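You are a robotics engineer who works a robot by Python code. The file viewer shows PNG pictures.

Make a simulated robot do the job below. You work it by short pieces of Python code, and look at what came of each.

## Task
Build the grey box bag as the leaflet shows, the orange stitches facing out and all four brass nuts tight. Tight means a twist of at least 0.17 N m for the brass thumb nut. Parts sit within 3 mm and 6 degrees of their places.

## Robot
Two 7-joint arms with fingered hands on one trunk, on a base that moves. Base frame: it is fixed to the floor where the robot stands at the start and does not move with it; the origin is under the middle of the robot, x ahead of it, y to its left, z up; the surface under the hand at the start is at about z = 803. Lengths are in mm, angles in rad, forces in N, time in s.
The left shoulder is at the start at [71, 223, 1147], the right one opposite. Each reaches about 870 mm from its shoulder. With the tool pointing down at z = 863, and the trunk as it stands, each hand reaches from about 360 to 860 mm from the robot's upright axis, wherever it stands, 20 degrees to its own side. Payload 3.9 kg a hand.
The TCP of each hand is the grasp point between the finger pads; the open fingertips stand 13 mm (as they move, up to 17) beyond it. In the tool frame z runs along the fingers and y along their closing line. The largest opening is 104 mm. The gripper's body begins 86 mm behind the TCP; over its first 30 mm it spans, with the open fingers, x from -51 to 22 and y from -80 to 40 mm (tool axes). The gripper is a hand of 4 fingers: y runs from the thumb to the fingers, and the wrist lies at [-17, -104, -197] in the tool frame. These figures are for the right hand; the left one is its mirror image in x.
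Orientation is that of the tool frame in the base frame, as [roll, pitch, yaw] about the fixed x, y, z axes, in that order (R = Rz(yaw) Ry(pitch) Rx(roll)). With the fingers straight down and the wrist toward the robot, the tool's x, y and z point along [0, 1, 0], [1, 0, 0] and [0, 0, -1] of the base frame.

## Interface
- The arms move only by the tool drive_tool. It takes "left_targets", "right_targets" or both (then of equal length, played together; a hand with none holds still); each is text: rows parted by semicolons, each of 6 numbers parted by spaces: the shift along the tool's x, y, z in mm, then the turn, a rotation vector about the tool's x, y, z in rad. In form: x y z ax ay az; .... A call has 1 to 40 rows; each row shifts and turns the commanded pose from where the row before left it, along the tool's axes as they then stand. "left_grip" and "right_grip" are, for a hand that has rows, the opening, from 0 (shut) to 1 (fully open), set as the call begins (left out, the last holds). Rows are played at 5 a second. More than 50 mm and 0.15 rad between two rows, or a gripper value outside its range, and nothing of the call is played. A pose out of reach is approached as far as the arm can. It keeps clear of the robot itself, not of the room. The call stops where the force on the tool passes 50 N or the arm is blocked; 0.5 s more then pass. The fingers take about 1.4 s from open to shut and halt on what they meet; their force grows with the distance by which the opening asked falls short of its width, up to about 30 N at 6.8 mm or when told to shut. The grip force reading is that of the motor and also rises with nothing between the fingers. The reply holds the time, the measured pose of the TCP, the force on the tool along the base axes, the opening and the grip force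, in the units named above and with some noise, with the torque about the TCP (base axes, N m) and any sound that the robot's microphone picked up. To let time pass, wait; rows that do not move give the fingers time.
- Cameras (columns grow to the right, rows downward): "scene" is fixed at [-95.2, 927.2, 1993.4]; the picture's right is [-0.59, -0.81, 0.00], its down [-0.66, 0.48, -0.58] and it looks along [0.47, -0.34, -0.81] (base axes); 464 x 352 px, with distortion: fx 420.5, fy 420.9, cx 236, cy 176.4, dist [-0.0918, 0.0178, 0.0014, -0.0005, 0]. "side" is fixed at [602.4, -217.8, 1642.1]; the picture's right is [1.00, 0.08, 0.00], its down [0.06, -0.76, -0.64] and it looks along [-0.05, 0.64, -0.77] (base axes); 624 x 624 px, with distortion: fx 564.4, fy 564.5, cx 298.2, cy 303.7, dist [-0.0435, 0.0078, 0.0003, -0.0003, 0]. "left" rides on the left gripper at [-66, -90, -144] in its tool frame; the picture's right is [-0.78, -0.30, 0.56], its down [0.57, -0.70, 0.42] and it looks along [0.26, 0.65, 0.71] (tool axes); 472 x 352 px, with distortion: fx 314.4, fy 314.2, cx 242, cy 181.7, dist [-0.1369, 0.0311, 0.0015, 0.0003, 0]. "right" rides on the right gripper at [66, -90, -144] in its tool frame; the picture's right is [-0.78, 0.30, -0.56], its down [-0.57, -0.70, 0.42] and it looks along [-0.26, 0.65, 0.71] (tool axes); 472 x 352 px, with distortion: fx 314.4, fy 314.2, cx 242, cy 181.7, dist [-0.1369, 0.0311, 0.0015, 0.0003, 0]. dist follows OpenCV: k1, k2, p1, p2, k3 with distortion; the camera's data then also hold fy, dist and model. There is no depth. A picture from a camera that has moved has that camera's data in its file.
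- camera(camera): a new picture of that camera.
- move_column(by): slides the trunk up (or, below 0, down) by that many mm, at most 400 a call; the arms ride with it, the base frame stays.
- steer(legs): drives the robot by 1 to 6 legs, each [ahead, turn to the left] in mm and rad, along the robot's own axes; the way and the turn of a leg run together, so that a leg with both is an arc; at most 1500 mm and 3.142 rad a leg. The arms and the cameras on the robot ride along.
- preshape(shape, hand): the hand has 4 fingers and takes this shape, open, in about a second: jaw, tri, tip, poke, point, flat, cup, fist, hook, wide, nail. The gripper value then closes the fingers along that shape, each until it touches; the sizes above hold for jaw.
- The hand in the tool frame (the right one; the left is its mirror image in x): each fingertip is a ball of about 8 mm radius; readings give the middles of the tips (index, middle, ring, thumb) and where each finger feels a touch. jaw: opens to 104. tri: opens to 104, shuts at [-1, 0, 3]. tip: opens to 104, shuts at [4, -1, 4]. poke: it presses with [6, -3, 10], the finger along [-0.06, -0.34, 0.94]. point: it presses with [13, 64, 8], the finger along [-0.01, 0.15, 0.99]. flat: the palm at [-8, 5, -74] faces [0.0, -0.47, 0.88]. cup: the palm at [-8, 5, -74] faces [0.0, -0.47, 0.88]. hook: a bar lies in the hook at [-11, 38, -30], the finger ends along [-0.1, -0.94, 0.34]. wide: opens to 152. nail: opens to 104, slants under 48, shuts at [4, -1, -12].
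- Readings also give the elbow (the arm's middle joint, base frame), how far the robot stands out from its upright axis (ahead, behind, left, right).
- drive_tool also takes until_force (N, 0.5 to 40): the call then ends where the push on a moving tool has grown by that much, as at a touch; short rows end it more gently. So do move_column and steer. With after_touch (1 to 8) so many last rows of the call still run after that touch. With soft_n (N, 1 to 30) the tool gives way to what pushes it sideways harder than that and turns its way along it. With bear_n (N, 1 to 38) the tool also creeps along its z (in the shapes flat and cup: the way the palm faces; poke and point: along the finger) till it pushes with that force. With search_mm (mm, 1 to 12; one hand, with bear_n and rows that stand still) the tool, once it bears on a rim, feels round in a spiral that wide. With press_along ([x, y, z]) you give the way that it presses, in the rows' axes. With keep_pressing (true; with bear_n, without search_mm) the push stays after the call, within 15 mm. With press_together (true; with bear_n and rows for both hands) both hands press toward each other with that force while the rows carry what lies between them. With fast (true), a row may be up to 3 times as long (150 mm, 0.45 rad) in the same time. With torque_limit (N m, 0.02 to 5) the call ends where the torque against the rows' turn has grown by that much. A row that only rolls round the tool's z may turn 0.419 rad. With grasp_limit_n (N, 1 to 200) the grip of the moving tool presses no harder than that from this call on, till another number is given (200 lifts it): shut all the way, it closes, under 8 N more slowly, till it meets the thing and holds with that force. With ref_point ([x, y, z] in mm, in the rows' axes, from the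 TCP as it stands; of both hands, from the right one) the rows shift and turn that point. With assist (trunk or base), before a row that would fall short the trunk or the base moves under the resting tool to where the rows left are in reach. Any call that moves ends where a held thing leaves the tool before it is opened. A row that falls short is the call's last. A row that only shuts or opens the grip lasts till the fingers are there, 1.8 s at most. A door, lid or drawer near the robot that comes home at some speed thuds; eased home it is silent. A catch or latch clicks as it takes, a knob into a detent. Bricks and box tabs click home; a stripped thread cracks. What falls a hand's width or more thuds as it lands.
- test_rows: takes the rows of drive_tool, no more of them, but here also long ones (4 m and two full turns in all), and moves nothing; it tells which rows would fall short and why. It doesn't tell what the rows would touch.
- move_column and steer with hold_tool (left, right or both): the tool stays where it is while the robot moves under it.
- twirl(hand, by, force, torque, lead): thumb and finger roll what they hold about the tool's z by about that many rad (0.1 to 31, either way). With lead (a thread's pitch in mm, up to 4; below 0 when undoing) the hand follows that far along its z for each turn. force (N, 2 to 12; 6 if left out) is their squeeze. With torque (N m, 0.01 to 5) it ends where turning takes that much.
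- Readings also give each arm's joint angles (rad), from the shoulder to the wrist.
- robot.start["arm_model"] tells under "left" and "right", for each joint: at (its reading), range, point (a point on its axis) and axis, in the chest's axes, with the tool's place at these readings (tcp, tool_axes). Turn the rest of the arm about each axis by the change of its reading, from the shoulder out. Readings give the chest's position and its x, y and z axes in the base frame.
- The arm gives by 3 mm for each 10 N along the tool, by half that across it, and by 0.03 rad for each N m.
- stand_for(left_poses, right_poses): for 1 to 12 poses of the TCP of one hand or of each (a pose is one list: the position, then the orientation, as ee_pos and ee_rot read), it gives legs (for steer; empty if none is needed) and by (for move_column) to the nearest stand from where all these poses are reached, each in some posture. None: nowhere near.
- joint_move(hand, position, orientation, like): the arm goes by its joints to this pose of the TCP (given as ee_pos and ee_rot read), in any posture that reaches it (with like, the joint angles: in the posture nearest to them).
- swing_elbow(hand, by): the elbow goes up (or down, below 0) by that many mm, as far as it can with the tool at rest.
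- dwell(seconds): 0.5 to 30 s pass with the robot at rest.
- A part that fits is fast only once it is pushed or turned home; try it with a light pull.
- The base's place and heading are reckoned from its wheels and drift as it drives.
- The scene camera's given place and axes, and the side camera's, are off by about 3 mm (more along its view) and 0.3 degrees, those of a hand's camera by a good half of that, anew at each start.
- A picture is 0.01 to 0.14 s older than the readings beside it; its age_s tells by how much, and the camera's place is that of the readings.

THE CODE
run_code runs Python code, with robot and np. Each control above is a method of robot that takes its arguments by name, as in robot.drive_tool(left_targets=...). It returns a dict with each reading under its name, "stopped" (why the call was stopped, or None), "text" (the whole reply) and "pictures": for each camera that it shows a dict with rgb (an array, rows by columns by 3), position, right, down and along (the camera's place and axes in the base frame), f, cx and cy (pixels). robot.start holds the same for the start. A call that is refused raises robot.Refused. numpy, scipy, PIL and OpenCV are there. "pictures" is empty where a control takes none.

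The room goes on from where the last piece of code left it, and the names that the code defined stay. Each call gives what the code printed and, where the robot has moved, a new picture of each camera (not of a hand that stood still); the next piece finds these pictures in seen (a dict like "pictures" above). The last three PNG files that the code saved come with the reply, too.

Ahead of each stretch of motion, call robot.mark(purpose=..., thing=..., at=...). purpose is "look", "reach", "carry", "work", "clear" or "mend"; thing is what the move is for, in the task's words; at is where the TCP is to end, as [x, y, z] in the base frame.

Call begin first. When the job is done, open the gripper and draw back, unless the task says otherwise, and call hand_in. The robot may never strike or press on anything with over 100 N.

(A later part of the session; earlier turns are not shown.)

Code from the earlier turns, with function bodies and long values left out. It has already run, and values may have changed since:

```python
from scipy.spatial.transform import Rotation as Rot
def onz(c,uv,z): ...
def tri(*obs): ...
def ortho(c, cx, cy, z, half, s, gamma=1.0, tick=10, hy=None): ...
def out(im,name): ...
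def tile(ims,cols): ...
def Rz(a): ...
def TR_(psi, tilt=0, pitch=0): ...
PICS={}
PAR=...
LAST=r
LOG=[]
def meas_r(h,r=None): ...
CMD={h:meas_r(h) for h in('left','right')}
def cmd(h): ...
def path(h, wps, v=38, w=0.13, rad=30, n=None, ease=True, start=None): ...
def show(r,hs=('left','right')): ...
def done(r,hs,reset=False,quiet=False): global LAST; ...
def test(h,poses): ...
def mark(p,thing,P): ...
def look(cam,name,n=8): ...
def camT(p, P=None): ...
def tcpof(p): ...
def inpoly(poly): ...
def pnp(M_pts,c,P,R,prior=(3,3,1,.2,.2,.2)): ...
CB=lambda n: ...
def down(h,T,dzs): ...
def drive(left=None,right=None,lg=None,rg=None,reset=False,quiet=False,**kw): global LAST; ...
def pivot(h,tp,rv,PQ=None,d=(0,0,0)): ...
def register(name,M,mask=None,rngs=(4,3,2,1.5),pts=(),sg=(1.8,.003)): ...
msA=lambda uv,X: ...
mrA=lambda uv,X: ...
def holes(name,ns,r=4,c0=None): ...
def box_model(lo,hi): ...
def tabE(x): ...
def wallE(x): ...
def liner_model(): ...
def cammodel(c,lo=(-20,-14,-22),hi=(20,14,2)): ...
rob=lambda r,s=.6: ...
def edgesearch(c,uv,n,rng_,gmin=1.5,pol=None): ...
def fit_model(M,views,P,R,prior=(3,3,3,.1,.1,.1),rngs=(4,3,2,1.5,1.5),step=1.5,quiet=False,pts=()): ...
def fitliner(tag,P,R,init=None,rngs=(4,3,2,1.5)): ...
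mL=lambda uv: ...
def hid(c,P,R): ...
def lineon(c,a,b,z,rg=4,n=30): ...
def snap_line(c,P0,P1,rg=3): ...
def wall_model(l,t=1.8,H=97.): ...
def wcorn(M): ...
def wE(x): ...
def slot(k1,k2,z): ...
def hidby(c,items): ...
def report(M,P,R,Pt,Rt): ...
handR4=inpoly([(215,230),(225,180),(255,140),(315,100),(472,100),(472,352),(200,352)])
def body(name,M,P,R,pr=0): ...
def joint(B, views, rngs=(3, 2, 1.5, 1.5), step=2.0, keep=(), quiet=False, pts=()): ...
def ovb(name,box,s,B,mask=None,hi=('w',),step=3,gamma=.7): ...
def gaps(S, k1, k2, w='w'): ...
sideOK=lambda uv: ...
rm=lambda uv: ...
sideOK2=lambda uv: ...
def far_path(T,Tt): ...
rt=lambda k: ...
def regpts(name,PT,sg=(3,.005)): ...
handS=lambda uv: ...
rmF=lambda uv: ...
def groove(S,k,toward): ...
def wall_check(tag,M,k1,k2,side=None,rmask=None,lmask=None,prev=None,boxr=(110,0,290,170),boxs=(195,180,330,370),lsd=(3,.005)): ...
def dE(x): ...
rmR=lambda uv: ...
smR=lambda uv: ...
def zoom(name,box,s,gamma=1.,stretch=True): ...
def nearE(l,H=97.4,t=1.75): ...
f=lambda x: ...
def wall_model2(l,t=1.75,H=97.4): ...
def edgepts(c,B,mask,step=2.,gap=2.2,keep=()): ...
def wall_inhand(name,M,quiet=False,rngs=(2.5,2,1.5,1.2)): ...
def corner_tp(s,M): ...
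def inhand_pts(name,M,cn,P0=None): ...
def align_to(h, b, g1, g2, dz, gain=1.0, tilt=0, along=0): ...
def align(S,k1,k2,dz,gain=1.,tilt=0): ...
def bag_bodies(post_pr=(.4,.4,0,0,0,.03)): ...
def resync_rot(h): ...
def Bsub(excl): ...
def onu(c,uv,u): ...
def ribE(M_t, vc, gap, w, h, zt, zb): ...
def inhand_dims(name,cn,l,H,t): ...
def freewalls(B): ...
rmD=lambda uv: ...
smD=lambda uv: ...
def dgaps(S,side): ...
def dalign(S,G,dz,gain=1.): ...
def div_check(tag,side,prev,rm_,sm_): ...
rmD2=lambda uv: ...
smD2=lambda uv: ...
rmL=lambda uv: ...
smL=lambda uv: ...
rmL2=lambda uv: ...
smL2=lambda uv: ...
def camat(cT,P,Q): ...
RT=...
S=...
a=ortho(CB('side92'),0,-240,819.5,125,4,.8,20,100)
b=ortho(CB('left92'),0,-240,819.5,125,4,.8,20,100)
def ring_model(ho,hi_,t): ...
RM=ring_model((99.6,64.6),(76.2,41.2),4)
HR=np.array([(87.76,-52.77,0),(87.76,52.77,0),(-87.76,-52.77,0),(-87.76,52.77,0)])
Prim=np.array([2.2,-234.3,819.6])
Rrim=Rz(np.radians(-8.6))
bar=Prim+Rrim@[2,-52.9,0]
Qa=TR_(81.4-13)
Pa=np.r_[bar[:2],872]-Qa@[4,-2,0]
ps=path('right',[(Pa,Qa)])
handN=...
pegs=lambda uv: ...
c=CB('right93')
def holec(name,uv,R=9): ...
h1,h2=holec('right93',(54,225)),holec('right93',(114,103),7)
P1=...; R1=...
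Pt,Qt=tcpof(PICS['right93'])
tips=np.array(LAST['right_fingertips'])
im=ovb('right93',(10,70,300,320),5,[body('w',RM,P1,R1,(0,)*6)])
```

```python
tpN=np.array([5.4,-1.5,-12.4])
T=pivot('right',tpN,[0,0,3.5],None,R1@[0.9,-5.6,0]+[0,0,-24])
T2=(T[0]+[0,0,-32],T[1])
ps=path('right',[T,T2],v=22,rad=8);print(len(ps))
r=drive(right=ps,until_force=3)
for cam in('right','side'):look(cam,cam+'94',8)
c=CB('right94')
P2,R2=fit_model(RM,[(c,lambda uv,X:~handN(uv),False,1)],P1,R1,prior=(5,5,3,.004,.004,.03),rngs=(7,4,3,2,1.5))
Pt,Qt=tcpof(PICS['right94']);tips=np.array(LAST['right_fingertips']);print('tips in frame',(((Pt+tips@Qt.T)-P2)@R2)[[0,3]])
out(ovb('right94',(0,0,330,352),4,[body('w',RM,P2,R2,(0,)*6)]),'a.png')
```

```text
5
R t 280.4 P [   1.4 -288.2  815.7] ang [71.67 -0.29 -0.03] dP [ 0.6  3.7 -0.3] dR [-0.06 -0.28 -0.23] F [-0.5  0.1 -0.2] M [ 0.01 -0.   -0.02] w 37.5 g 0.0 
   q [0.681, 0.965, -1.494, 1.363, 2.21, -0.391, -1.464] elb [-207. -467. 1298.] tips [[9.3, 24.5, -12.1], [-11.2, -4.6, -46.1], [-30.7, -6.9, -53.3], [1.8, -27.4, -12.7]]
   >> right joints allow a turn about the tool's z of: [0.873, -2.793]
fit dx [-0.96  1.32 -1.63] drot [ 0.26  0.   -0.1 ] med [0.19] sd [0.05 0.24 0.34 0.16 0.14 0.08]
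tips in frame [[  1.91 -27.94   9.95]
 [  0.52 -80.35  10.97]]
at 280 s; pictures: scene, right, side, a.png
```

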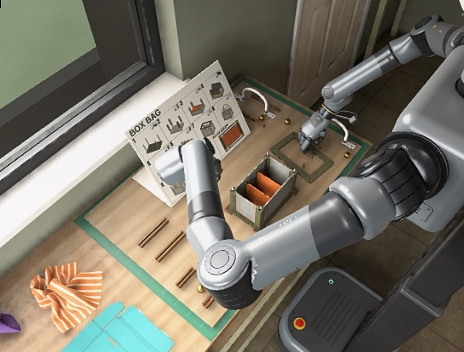

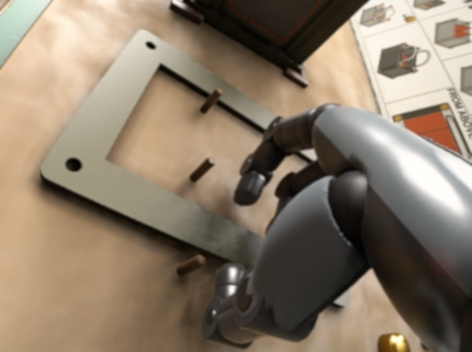

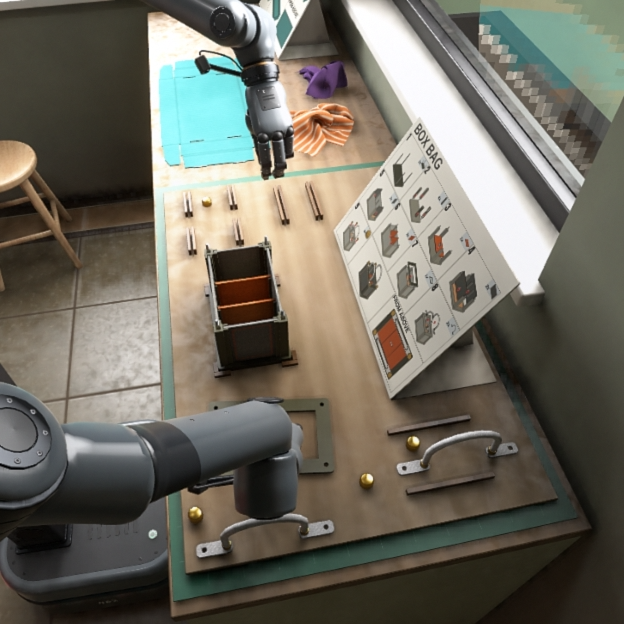

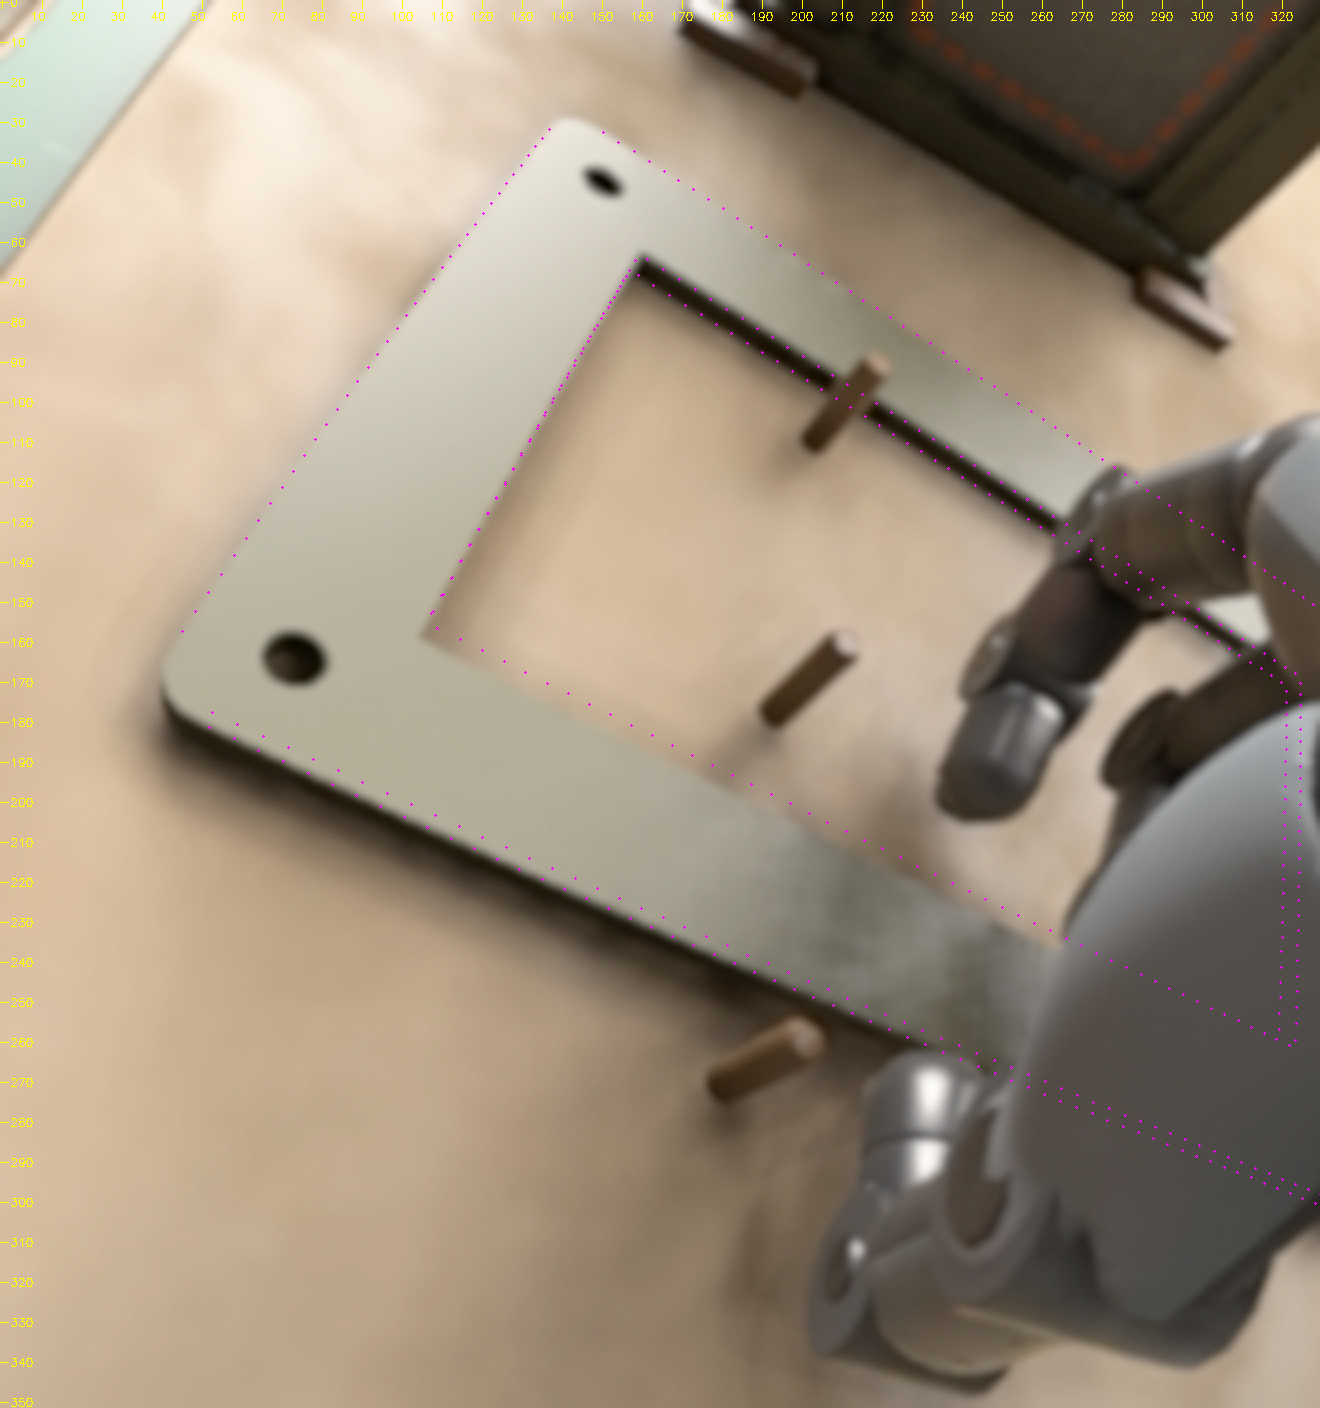

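```python
def zero(h,n=1,g=None,**kw):
    global LAST
    a={h+'_targets':';'.join(['0 0 0 0 0 0']*n)}
    if g is not None:a[h+'_grip']=float(g)
    m0=meas_r(h,LAST);c0=CMD[h]
    r=robot.drive_tool(**a,**kw);LAST=r;LOG.append(r)
    if 'bear_n' in kw:
        m1=meas_r(h,r);z=c0[1][:,2];CMD[h]=(c0[0]+z*((m1[0]-m0[0])@z),c0[1])
    show(r,[h]);return r
mark('reach','rim frame',cmd('right')[0]-[0,0,5])
r=zero('right',3,bear_n=3)
print(r['text'][-600:])
```

```text
R t 281.4 P [   1.8 -288.6  811.6] ang [71.67 -0.29 -0.03] dP [ 0.9  3.3 -0.3] dR [-0.06 -0.28 -0.23] F [-0.8 -0.1 -1.2] M [-0.01 -0.01  0.  ] w 37.5 g 0.1 
   q [0.67, 0.956, -1.484, 1.347, 2.21, -0.398, -1.475] elb [-203. -465. 1298.] tips [[9.3, 24.5, -12.1], [-11.2, -4.6, -46.1], [-30.7, -6.9, -53.3], [1.8, -27.4, -12.7]]
   >> left_mean force: [0.01, -0.03, 0.29]
   >> right_mean force: [0.39, -0.4, 0.06]
   >> right joints allow a turn about the tool's z of: [0.873, -2.793]
right_width: 37.5
right_grasp_force: 0.1
right_shape: nail
right_fingertips: [[9.3, 24.5, -12.1], [-11.2, -4.6, -46.1], [-30.7, -6.9, -53.3], [1.8, -27.4, -12.7]]
right_joint angles: [0.67, 0.956, -1.484, 1.347, 2.21, -0.398, -1.475]
right_elbow: [376.3, -84.0, 1298.5]
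right joints allow a turn about the tool's z of: [0.873, -2.793]
trunk travel left (down, up): [-881.0, 59.0]
robot x, y, heading: [36.6, 264.4, 0.252]
stands out: [556.0, 243.0, 545.0, 494.0]
chest position: [37.1, 268.6, 1428.9]
chest axes: [[0.9688, 0.2478, -0.0001], [-0.2478, 0.9688, 0.0], [0.0001, 0.0, 1.0]]
stops so far: 1
at 281 s; pictures: scene, right, side
```

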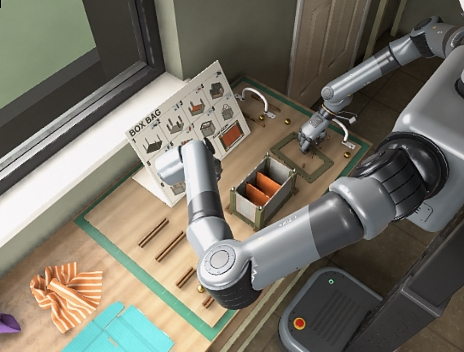

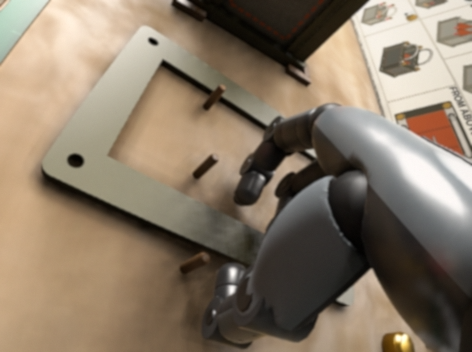

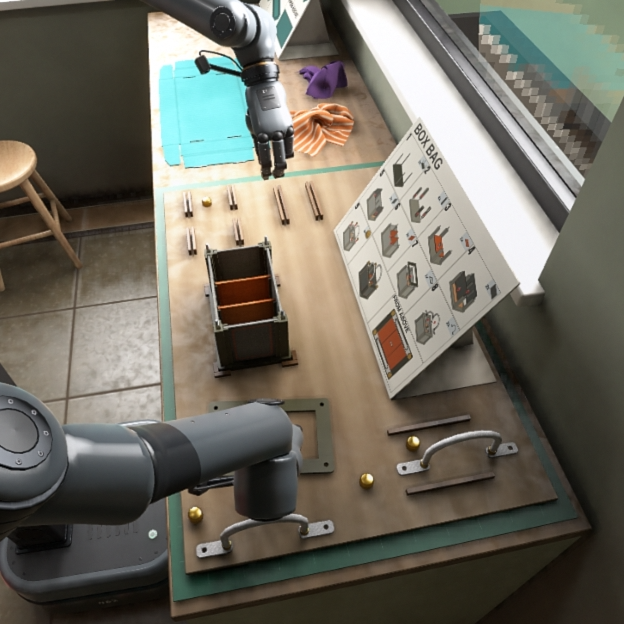

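```python
r=zero('right',5,bear_n=3)
```

```text
R t 282.8 P [   1.5 -288.2  807.2] ang [71.67 -0.29 -0.03] dP [ 0.7  3.6 -0.3] dR [-0.06 -0.28 -0.23] F [ 1.5 -0.6  2.8] M [ 0.08  0.02 -0.01] w 37.3 g 0.1 
   q [0.66, 0.941, -1.471, 1.325, 2.208, -0.405, -1.485] elb [-208. -463. 1292.] tips [[9.3, 24.5, -12.1], [-11.2, -4.6, -46.1], [-30.7, -6.9, -53.3], [1.8, -27.4, -12.7]]
   >> left_mean force: [-0.17, -0.14, 0.31]
   >> right_mean force: [0.08, -0.12, 0.58]
   >> right_touch: [[14.0, 20.1, -5.0], -, -, [7.0, -21.7, -5.3]]
   >> right joints allow a turn about the tool's z of: [0.873, -2.618]
at 283 s; pictures: scene, right, side
```

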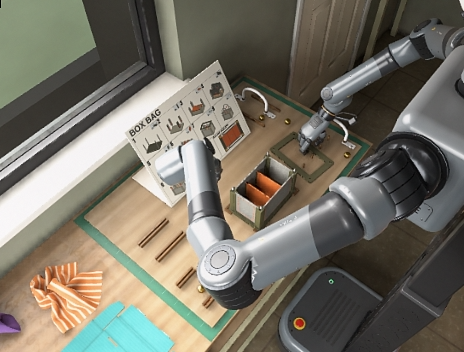

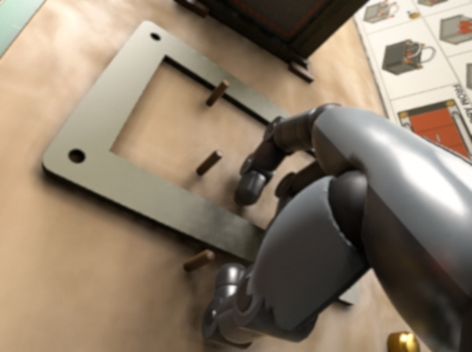

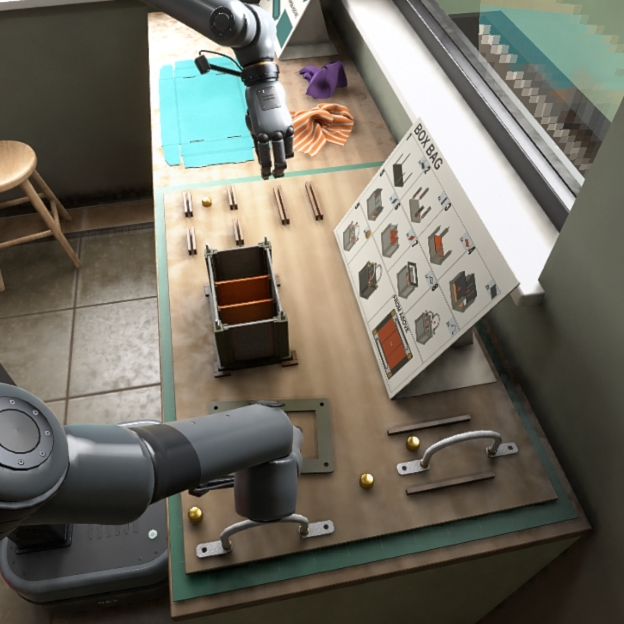

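```python
r=zero('right',1,g=0,bear_n=3,grasp_limit_n=8)
look('right','right95',6);out(zoom('right95',(0,0,330,352),3.5,.7),'a.png')
```

```text
R t 284.1 P [   1.1 -288.   807. ] ang [71.67 -0.29 -0.03] dP [ 0.3  3.9 -0.3] dR [-0.06 -0.28 -0.23] F [-1.2  0.3  4.6] M [ 0.04 -0.   -0.01] w 20.2 g 8.0 
   q [0.66, 0.941, -1.471, 1.325, 2.208, -0.403, -1.485] elb [-207. -463. 1292.] tips [[9.5, 15.5, -11.9], [-11.2, -4.6, -46.1], [-30.7, -6.9, -53.3], [1.8, -19.8, -14.0]]
   >> right_touch: [[7.7, 11.6, -7.6], -, -, [4.1, -13.6, -7.2]]
   >> right joints allow a turn about the tool's z of: [0.873, -2.618]
at 284 s; pictures: scene, right, side, a.png
```

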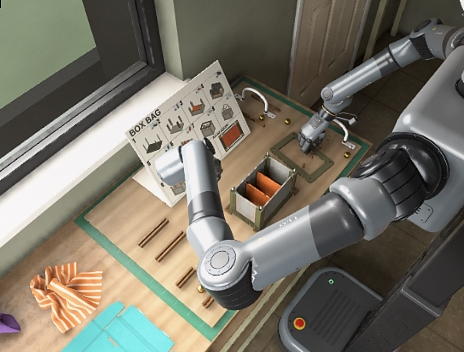

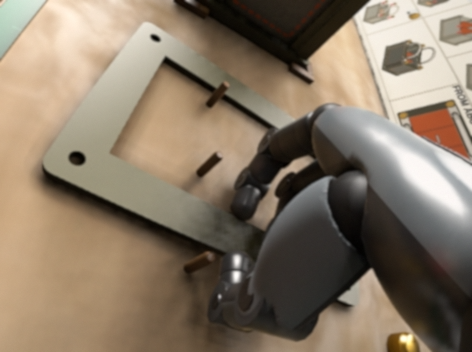

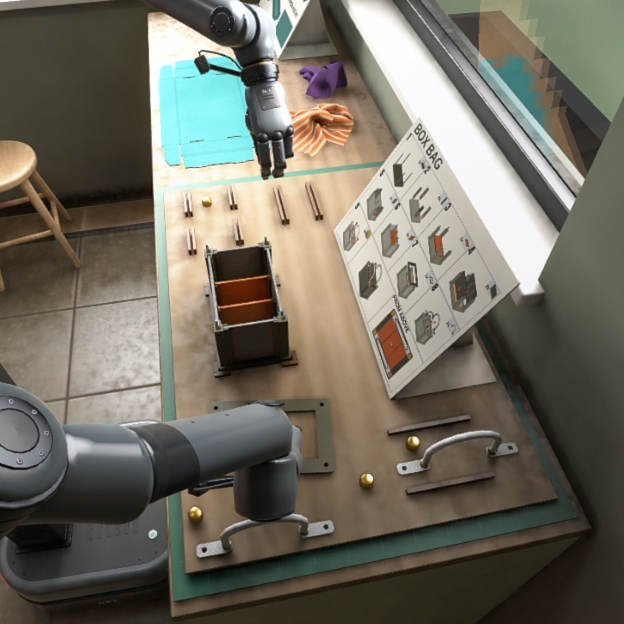

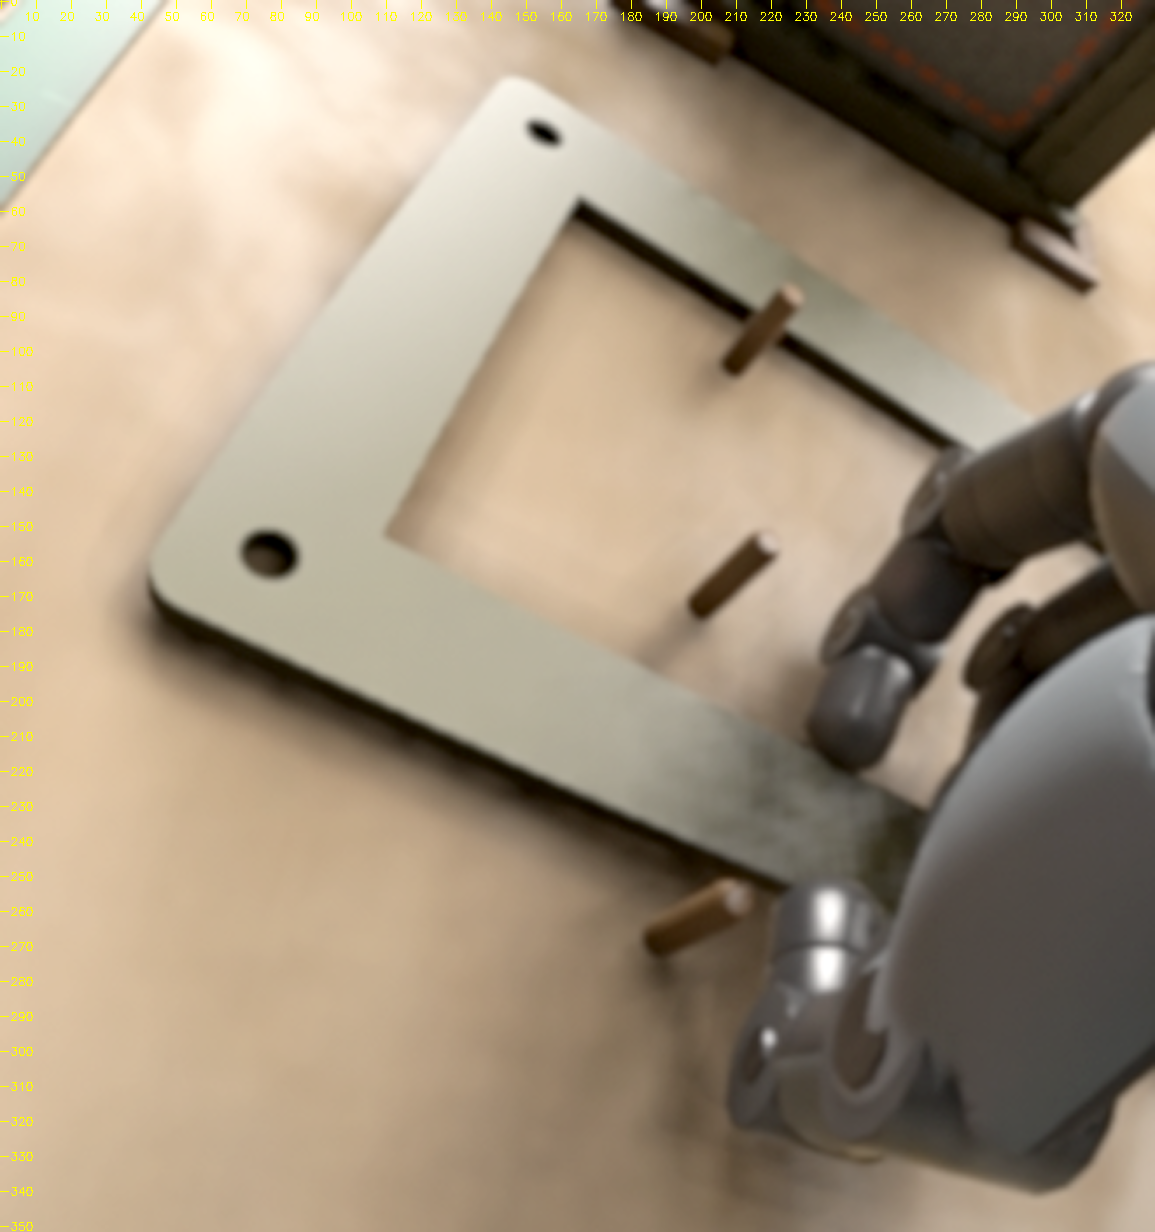

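```python
mark('carry','rim frame',np.array([-53,0,960.]))
T=cmd('right')
r=drive(right=down('right',T,[-4,-10,-18]))
for cam in('right','side','left'):look(cam,cam+'96',6)
out(zoom('right96',(0,0,330,352),3.5,.7),'a.png');out(zoom('left96',(240,0,400,120),6,.7),'b.png')
```

```text
R t 285.4 P [   0.5 -286.4  823.1] ang [71.66 -0.29  0.03] dP [-0.3  5.5 -2.2] dR [-0.12 -0.26 -0.24] F [-0.1  0.2 -0.6] M [-0.12 -0.01  0.04] w 14.4 g 8.5 
   q [0.696, 0.995, -1.511, 1.412, 2.185, -0.375, -1.422] elb [-205. -472. 1306.] tips [[8.1, 12.9, -11.0], [-11.0, -3.9, -57.0], [-30.2, -5.7, -64.1], [0.5, -18.1, -12.7]]
   >> right_touch: [[2.8, 9.1, -4.2], -, -, [1.9, -13.3, -5.3]]
   >> right joints allow a turn about the tool's z of: [0.873, -2.793]
at 285 s; pictures: scene, right, side, a.png, b.png
```

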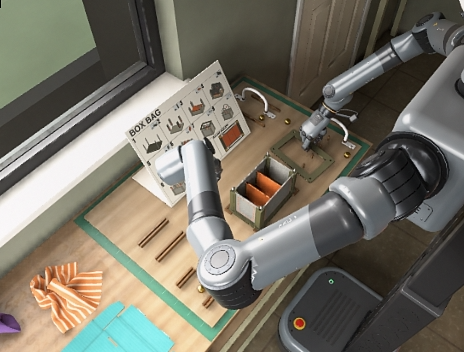

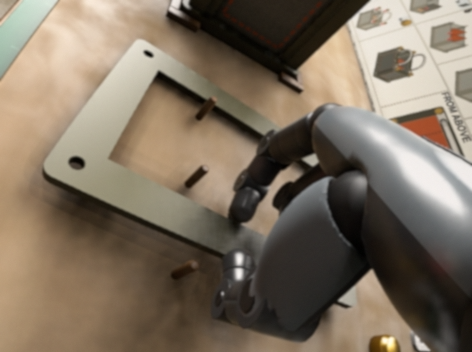

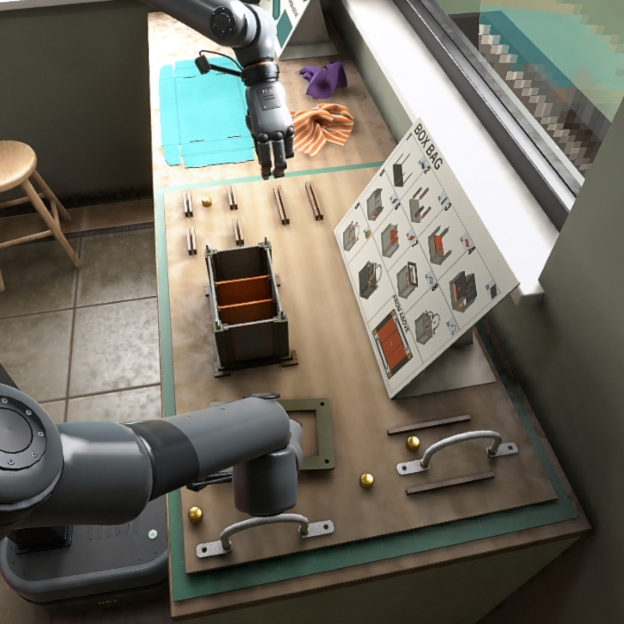

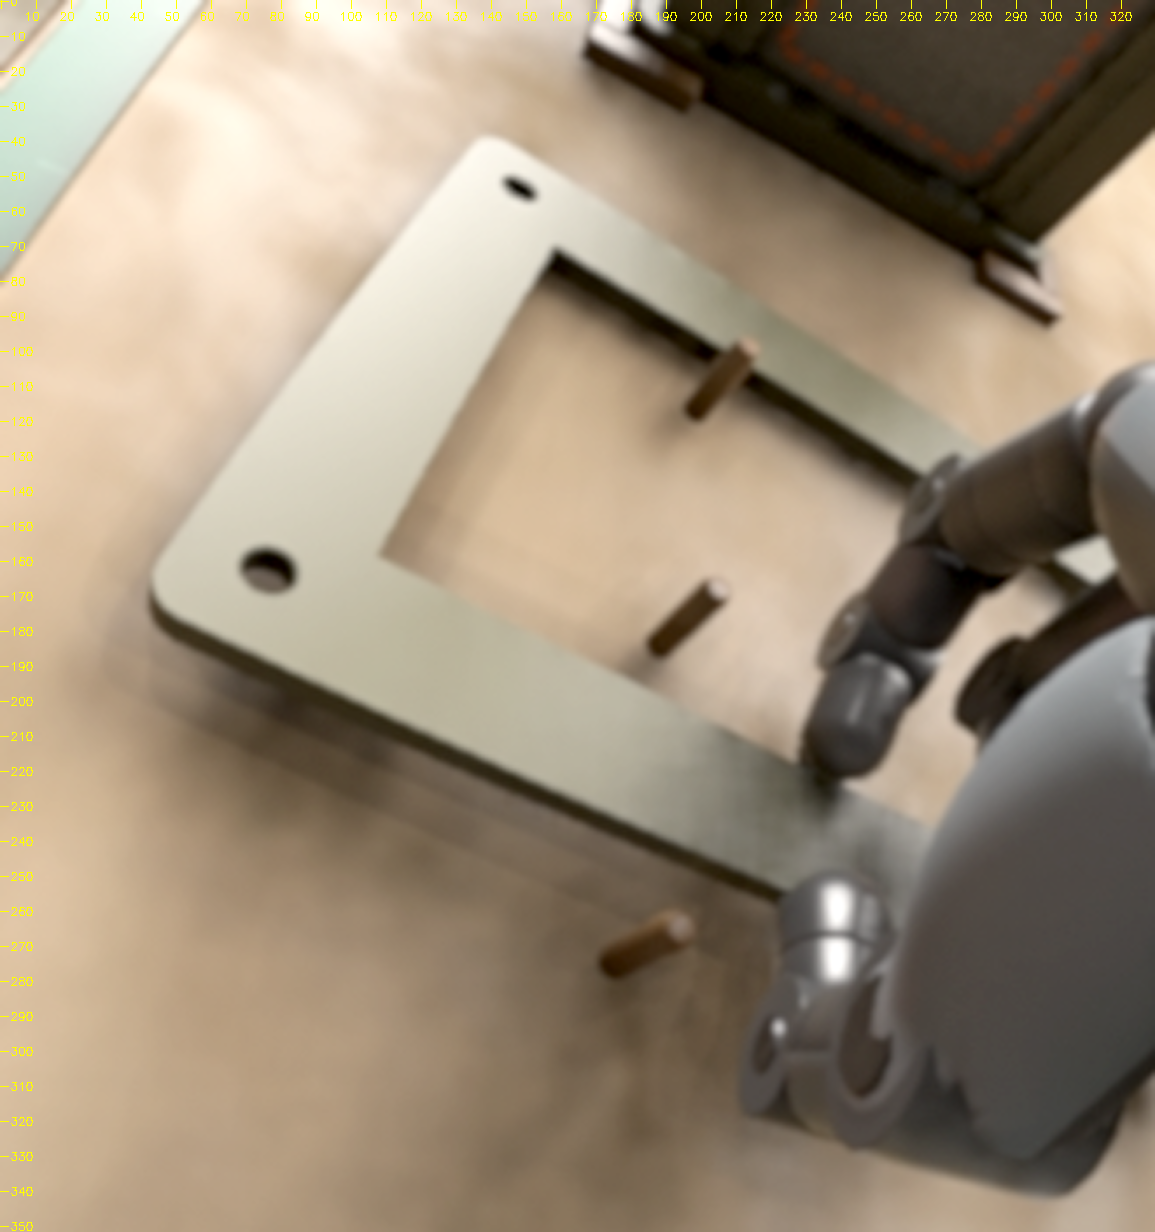

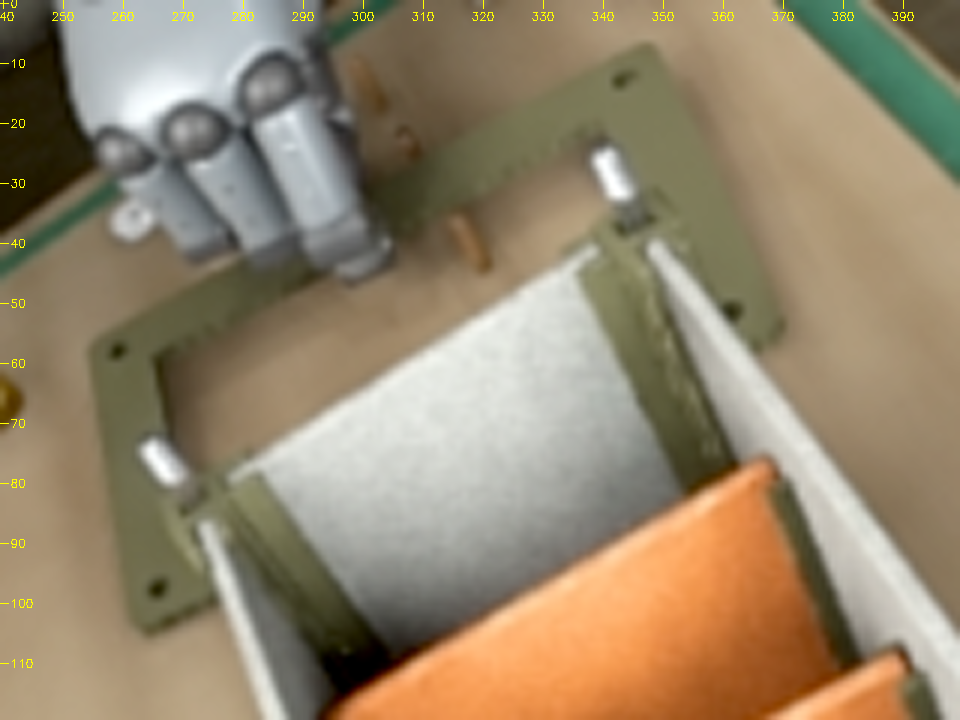

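```python
handN2=inpoly([(226,222),(230,180),(258,128),(275,112),(325,98),(472,150),(472,352),(205,352),(205,300),(220,246),(255,245),(262,222)])
def fit_rim(name,P,R,mask=handN2,prior=(5,5,5,.1,.1,.1),pts=(),rngs=(4,3,2,1.5,1.5),M=None,tool=False):
    c=camT(PICS[name]) if tool else CB(name)
    return fit_model(M or RM,[(c,lambda uv,X:~mask(uv),False,1)],P,R,prior=prior,rngs=rngs,pts=[(c,X,np.array(uv,float),w) for X,uv,w in pts])
RM=ring_model((99.8,64.8),(76.0,41.0),4.5)
for n,uv1,uv2,ic1,ic2 in(('right95',(76.7,157.7),(155,37.3),(109.3,152.5),(165,56)),('right96',(76.3,162.3),(148.2,53.2),(107.5,157.7),(158,70.3))):
    c=CB(n);pts=[(HR[2],uv1,4),(HR[3],uv2,4),((-76,-41,0),ic1,2),((-76,41,0),ic2,2)]
    P,R=pnp([(c,X,np.array(uv)) for X,uv,w in pts],c,P2,R2,prior=(8,8,15,.2,.05,.05))
    P,R=fit_rim(n,P,R,pts=pts,rngs=(2,1.5,1.5));print(n,P,np.degrees(Rot.from_matrix(R).as_euler('xyz')),'edges z',[(P+R@[0,y,-4.5])[2].round(1) for y in(-64.8,64.8)],tcpof(PICS[n])[0])
    out(ovb(n,(0,0,370,352),3.5,[body('w',RM,P,R,(0,)*6)]),n+'.png')
P3,R3=P,R
```

```text
fit dx [-0.26 -0.71  0.98] drot [-0.72  0.06  0.  ] med [0.33] sd [0.04 0.34 0.49 0.23 0.15 0.07]
right95 [   3.03 -234.83  813.49] [ 2.38  0.45 -8.94] edges z [np.float64(806.3), np.float64(811.7)] [   1.26 -289.15  806.68]
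fit dx [-0.32 -2.03  2.43] drot [-1.21  0.34  0.08] med [0.29] sd [0.04 0.32 0.47 0.19 0.14 0.06]
right96 [   1.46 -233.56  820.96] [-3.18  0.28 -9.  ] edges z [np.float64(820.1), np.float64(812.9)] [  -0.77 -287.37  822.9 ]
at 285 s; pictures: right95.png, right96.png
```

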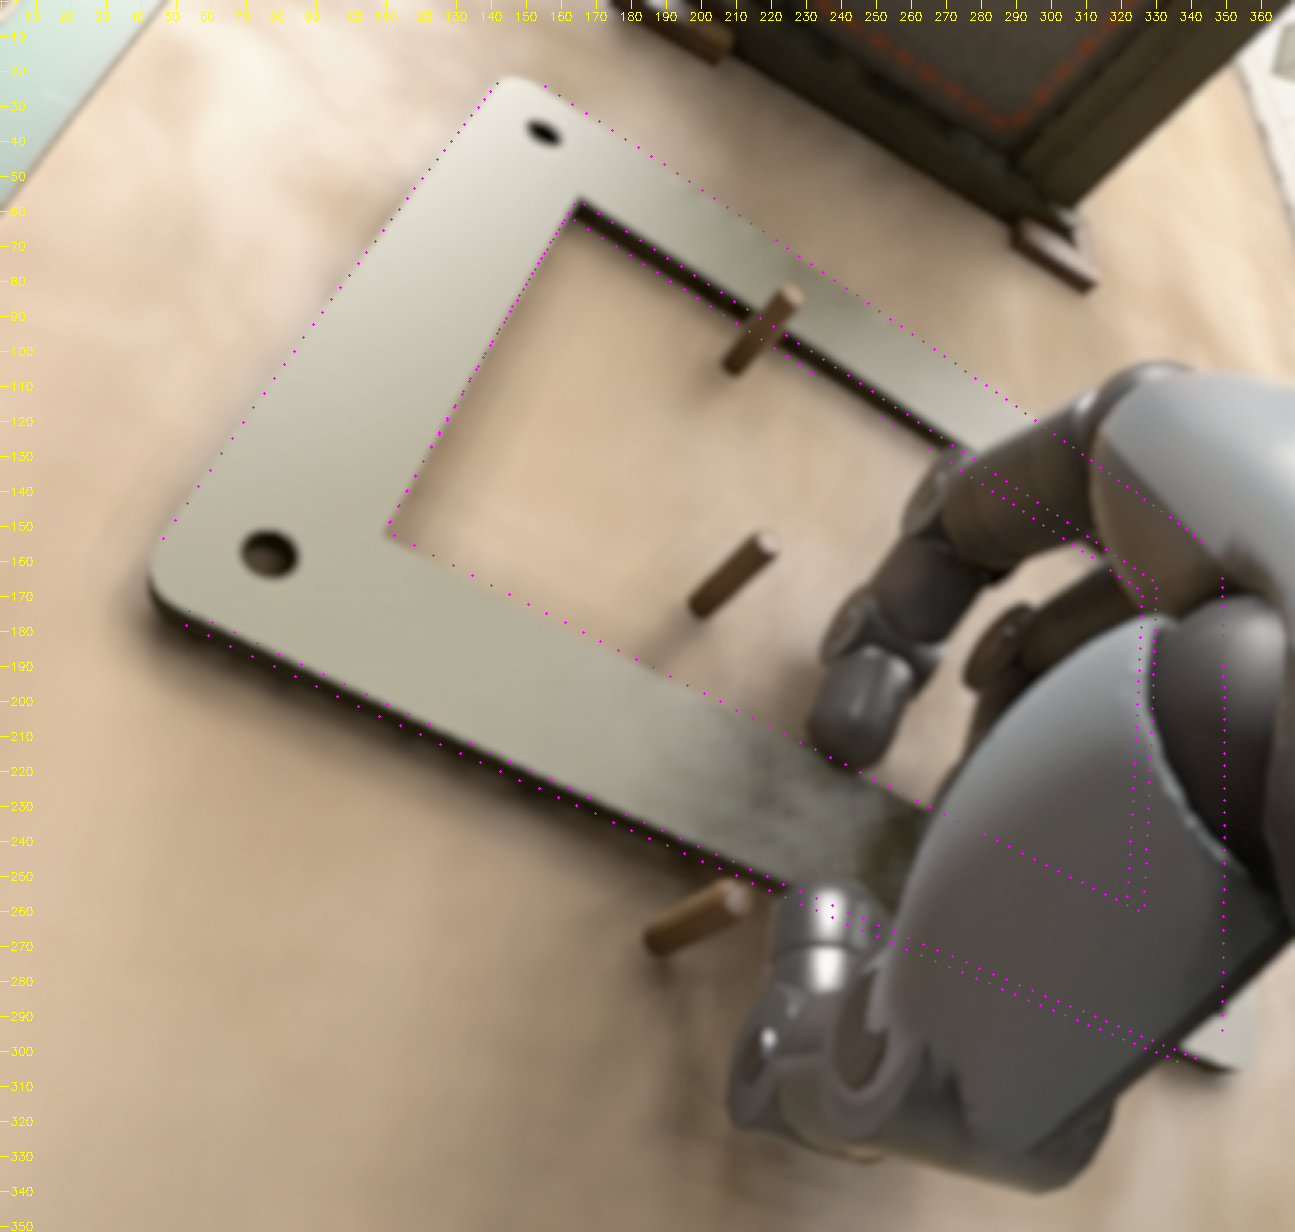

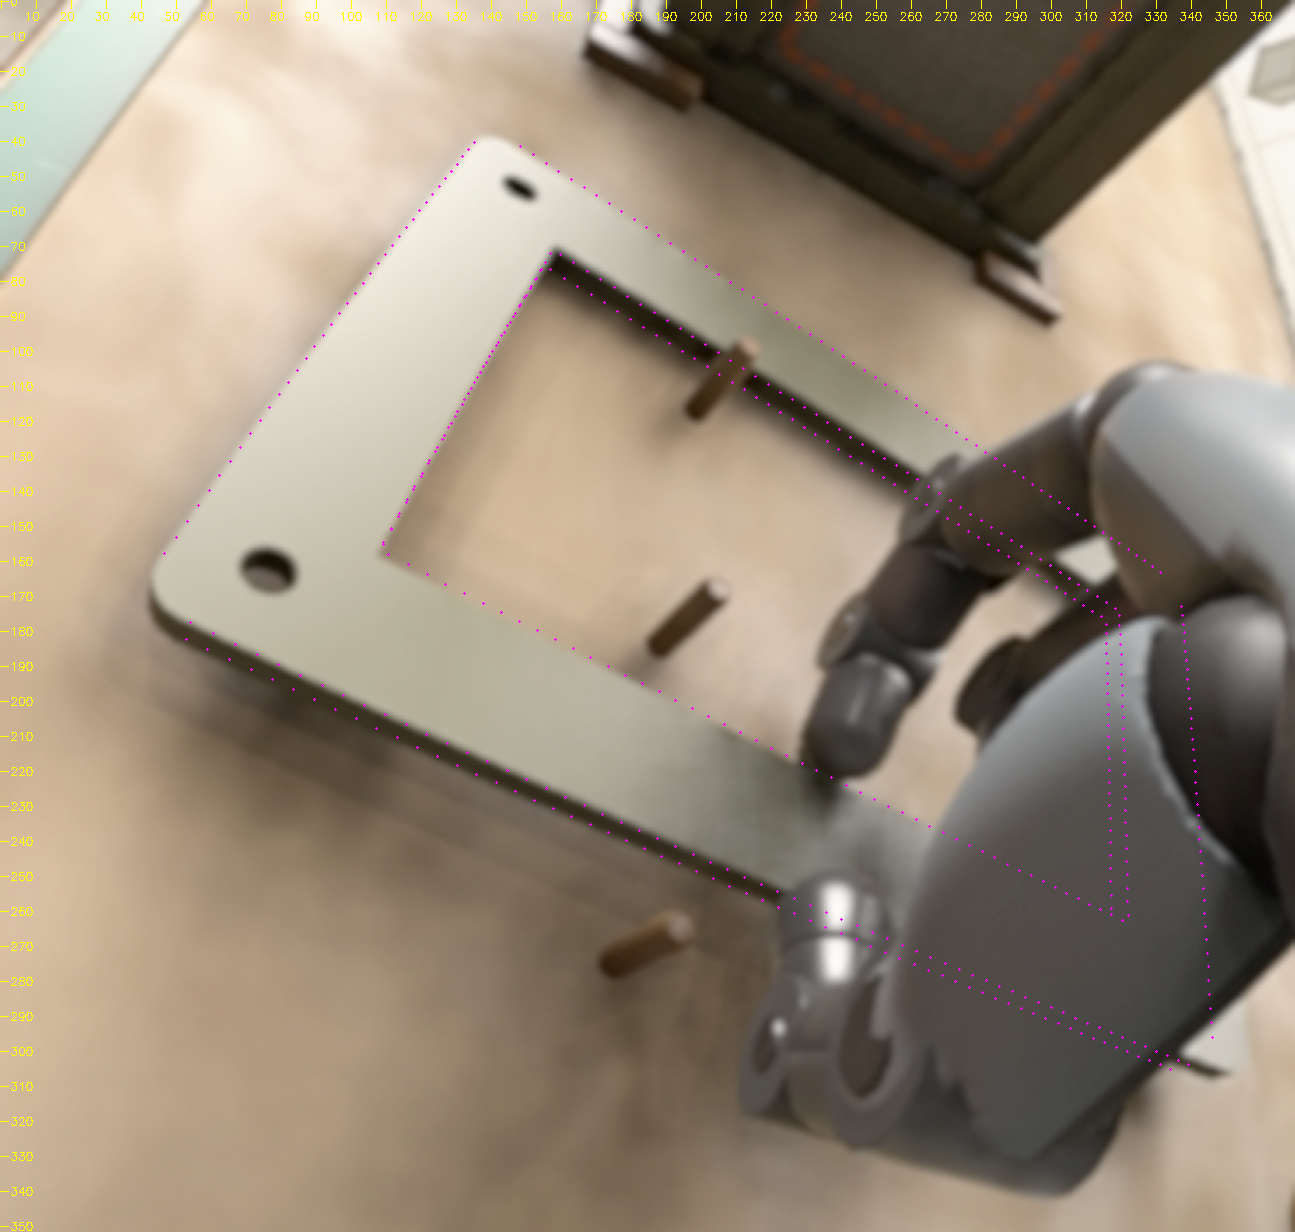

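```python
q=robot.camera(camera='right');print(q.keys());print(q['text'][:600])
r=done(robot.dwell(seconds=0.6),['right'])
print(r['text'][:1500])
look('right','right97',6);print(holec('right96',(148,53),7),holec('right97',(148,53),7),holec('right96',(76,162),12),holec('right97',(76,162),12))
```

```text
dict_keys(['stopped', 'text', 'taken', 'pictures'])
taken
R t 286.0 P [   0.4 -286.3  822.9] ang [71.72  0.11 -0.09] dP [-0.4  5.5 -2.4] dR [ 0.12  0.08 -0.18] F [ 0.7  0.  -0.7] M [-0.04  0.03 -0.02] w 14.4 g 7.8 
   q [0.691, 0.991, -1.499, 1.403, 2.192, -0.389, -1.431] elb [-206. -470. 1307.] tips [[8.1, 12.9, -11.0], [-11.7, -3.1, -56.6], [-30.2, -3.8, -63.7], [0.5, -18.1, -12.7]]
   >> left_mean force: [-0.19, 0.2, 0.22]
   >> right_mean force: [-0.05, -0.22, -0.33]
   >> right_touch: [[3.6, 9.0, -4.5], -, -, [2.7, -12.6, -5.0]]
time: 286.0
left_ee_pos: [471.1, 603.1, 1033.5]
left_ee_rot: [3.138, -0.001, 0.448]
left_contact_force: [-0.3, -0.4, 0.8]
left_mean force: [-0.19, 0.2, 0.22]
left_moment: [-0.01, -0.01, 0.01]
left_width: 22.8
left_grasp_force: 0.1
left_shape: tri
left_fingertips: [[-8.3, 18.5, 3.8], [11.2, 19.6, 3.8], [29.2, -7.2, -53.3], [0.1, -19.7, 2.8]]
left_joint angles: [0.553, 1.208, -0.876, 1.848, 1.719, -0.873, -0.904]
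left_elbow: [111.8, 778.8, 1347.8]
right_ee_pos: [524.5, 142.8, 822.9]
right_ee_rot: [3.14, -0.002, 3.094]
right_contact_force: [0.7, 0.2, -0.7]
right_mean force: [-0.05, -0.22, -0.33]
right_moment: [-0.05, 0.02, -0.02]
right_width: 14.4
right_grasp_force: 7.8
right_shape: nail
right_fingertips: [[8.1, 12.9, -11.0], [-11.7, -3.1, -56.6], [-30.2, -3.8, -63.7], [0.5, -18.1, -12.7]]
right_touch: [[3.6, 9.0, -4.5], -, -, [2.7, -12.6, -5.0]]
right_joint angles: [0.691, 0.991, -1.499, 1.403, 2.192, -0.389, -1.431]
right_elbow: [374.5, -89.7, 1306.7]
trunk travel left (down, up): [-882.0, 58.0]
robot x, y, heading: [36.6, 264.4, 0.252]
stands out: [556.0, 243.0, 545.0, 501.0]
chest position: [36.5, 266.6, 1429.1]
chest axes: [[0.9688, 0.2477, -0.0003], [-0.2477, 0.9688, 0.0001], [0.0003, 0.0, 1.0]]
stops so far: 1
(array([148.32,  53.38]), np.float64(8.940648786245527)) (array([148.09,  53.53]), np.float64(8.974542805079313)) (array([ 76.46, 162.57]), np.float64(16.202520112848173)) (array([ 76.27, 163.06]), np.float64(16.18682789655366))
at 286 s; pictures: scene, side
```

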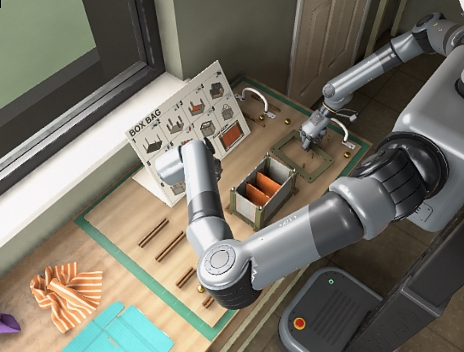

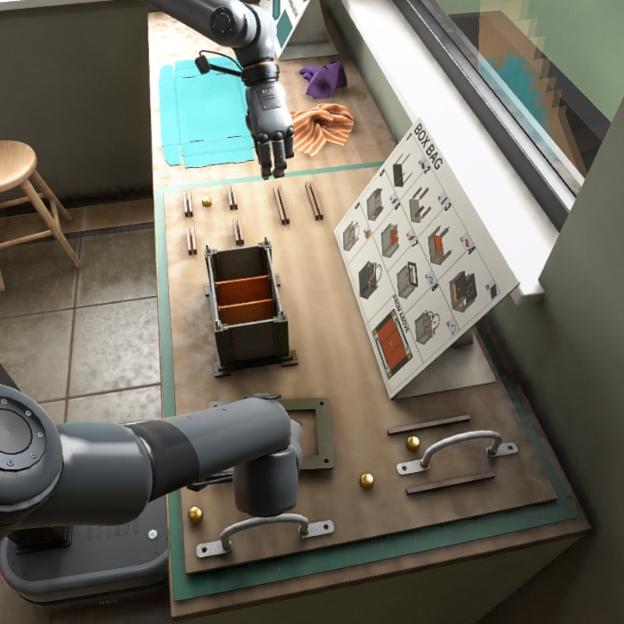

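```python
for cam in('side','left'):look(cam,cam+'97',16)
for n in('93','96','97'):PAR['n:left'+n]=PAR['n:left92'].copy()
def fixedcam(name,ref):
    c=dict(CB(ref));c['rgb']=PICS[name]['rgb'];c['rgbf']=PICS[name]['rgbf'];return c
for n in('92','93','96','97'):
    o=[]
    for us,ul in((((321.4,403.8),(267,99)),((325.7,464),(262.7,62.7))) if n in('92','93') else (((321.5,403.3),(265.7,97.6)),((326,461),(259,57.7)))):
        a=holec('side'+n,us,4)[0];b=holec('left'+n,ul,3)[0];o.append((a.round(2),b.round(2)))
    print(n,o)
out(tile([zoom('side'+n,(280,390,340,480),7,.8) for n in('93','97')]+[zoom('left'+n,(245,40,305,130),7,.8) for n in('93','97')],4),'a.png')
```

```text
92 [(array([321.33, 403.89]), array([267.09,  98.71])), (array([325.8 , 464.03]), array([262.72,  62.36]))]
93 [(array([321.33, 403.9 ]), array([266.83,  98.39])), (array([325.81, 464.03]), array([262.34,  62.13]))]
96 [(array([321.8 , 403.59]), array([265.87,  97.6 ])), (array([326.24, 460.85]), array([259.19,  57.94]))]
97 [(array([321.31, 403.16]), array([265.8 ,  97.35])), (array([325.9 , 460.44]), array([259.51,  57.98]))]
at 286 s; pictures: a.png
```

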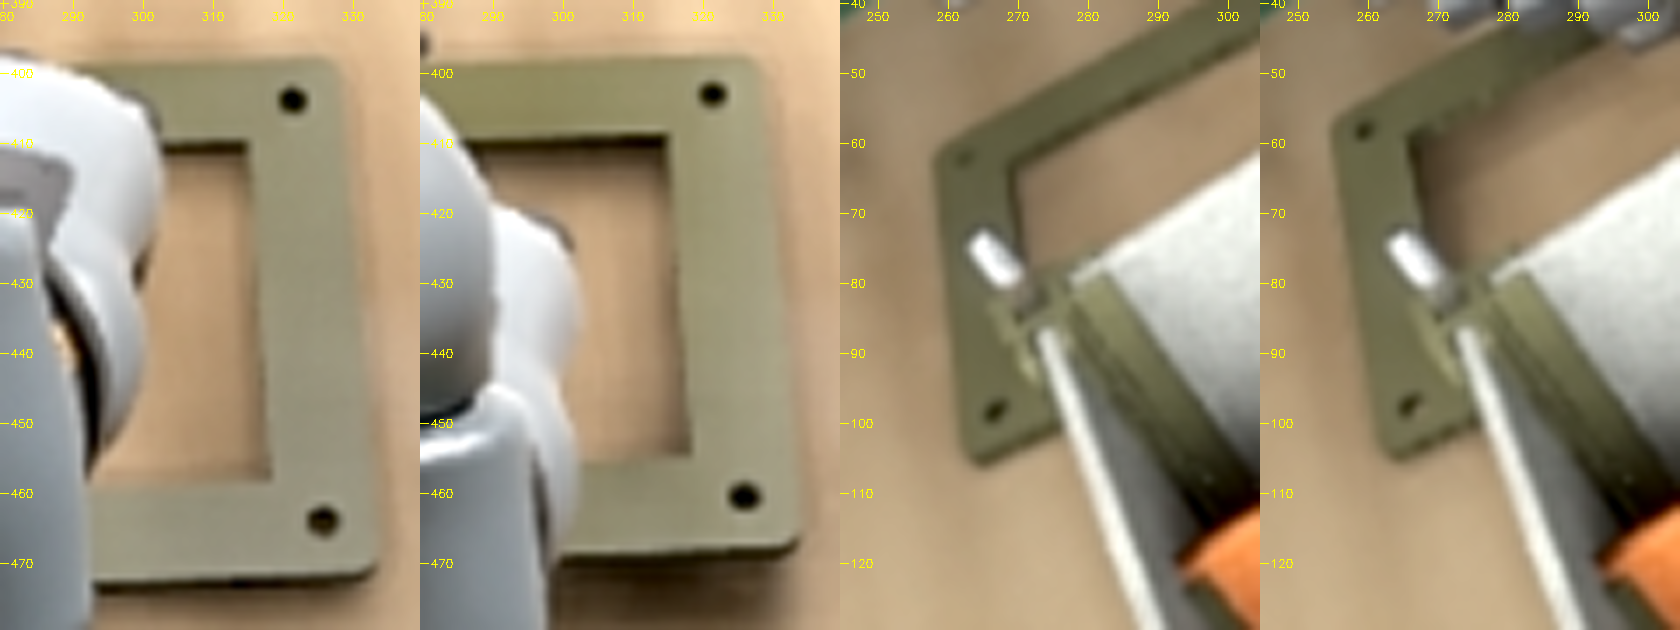

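```python
cs,cl=CB('side93'),CB('left92')
for nm,a,b in(('fl0',(321.33,403.9),(266.9,98.5)),('fr0',(325.8,464.03),(262.5,62.2)),('fl1',(321.31,403.16),(265.8,97.4)),('fr1',(325.9,460.44),(259.4,57.96))):print(nm,tri((cs,np.array(a)),(cl,np.array(b))))
```

```text
fl0 (array([  96.46, -195.27,  820.62]), [array([ 0.1, -0. ]), array([ 0.1, -0. ])])
fr0 (array([  81.14, -299.85,  821.22]), [array([ 0.3, -0.1]), array([ 0.2, -0.1])])
fl1 (array([  96.52, -195.59,  823.78]), [array([ 0.2, -0.1]), array([ 0.2, -0.1])])
fr1 (array([  80.9 , -299.5 ,  833.58]), [array([ 0.3, -0.1]), array([ 0.2, -0.1])])
at 286 s; pictures: none, as the robot has not moved
```

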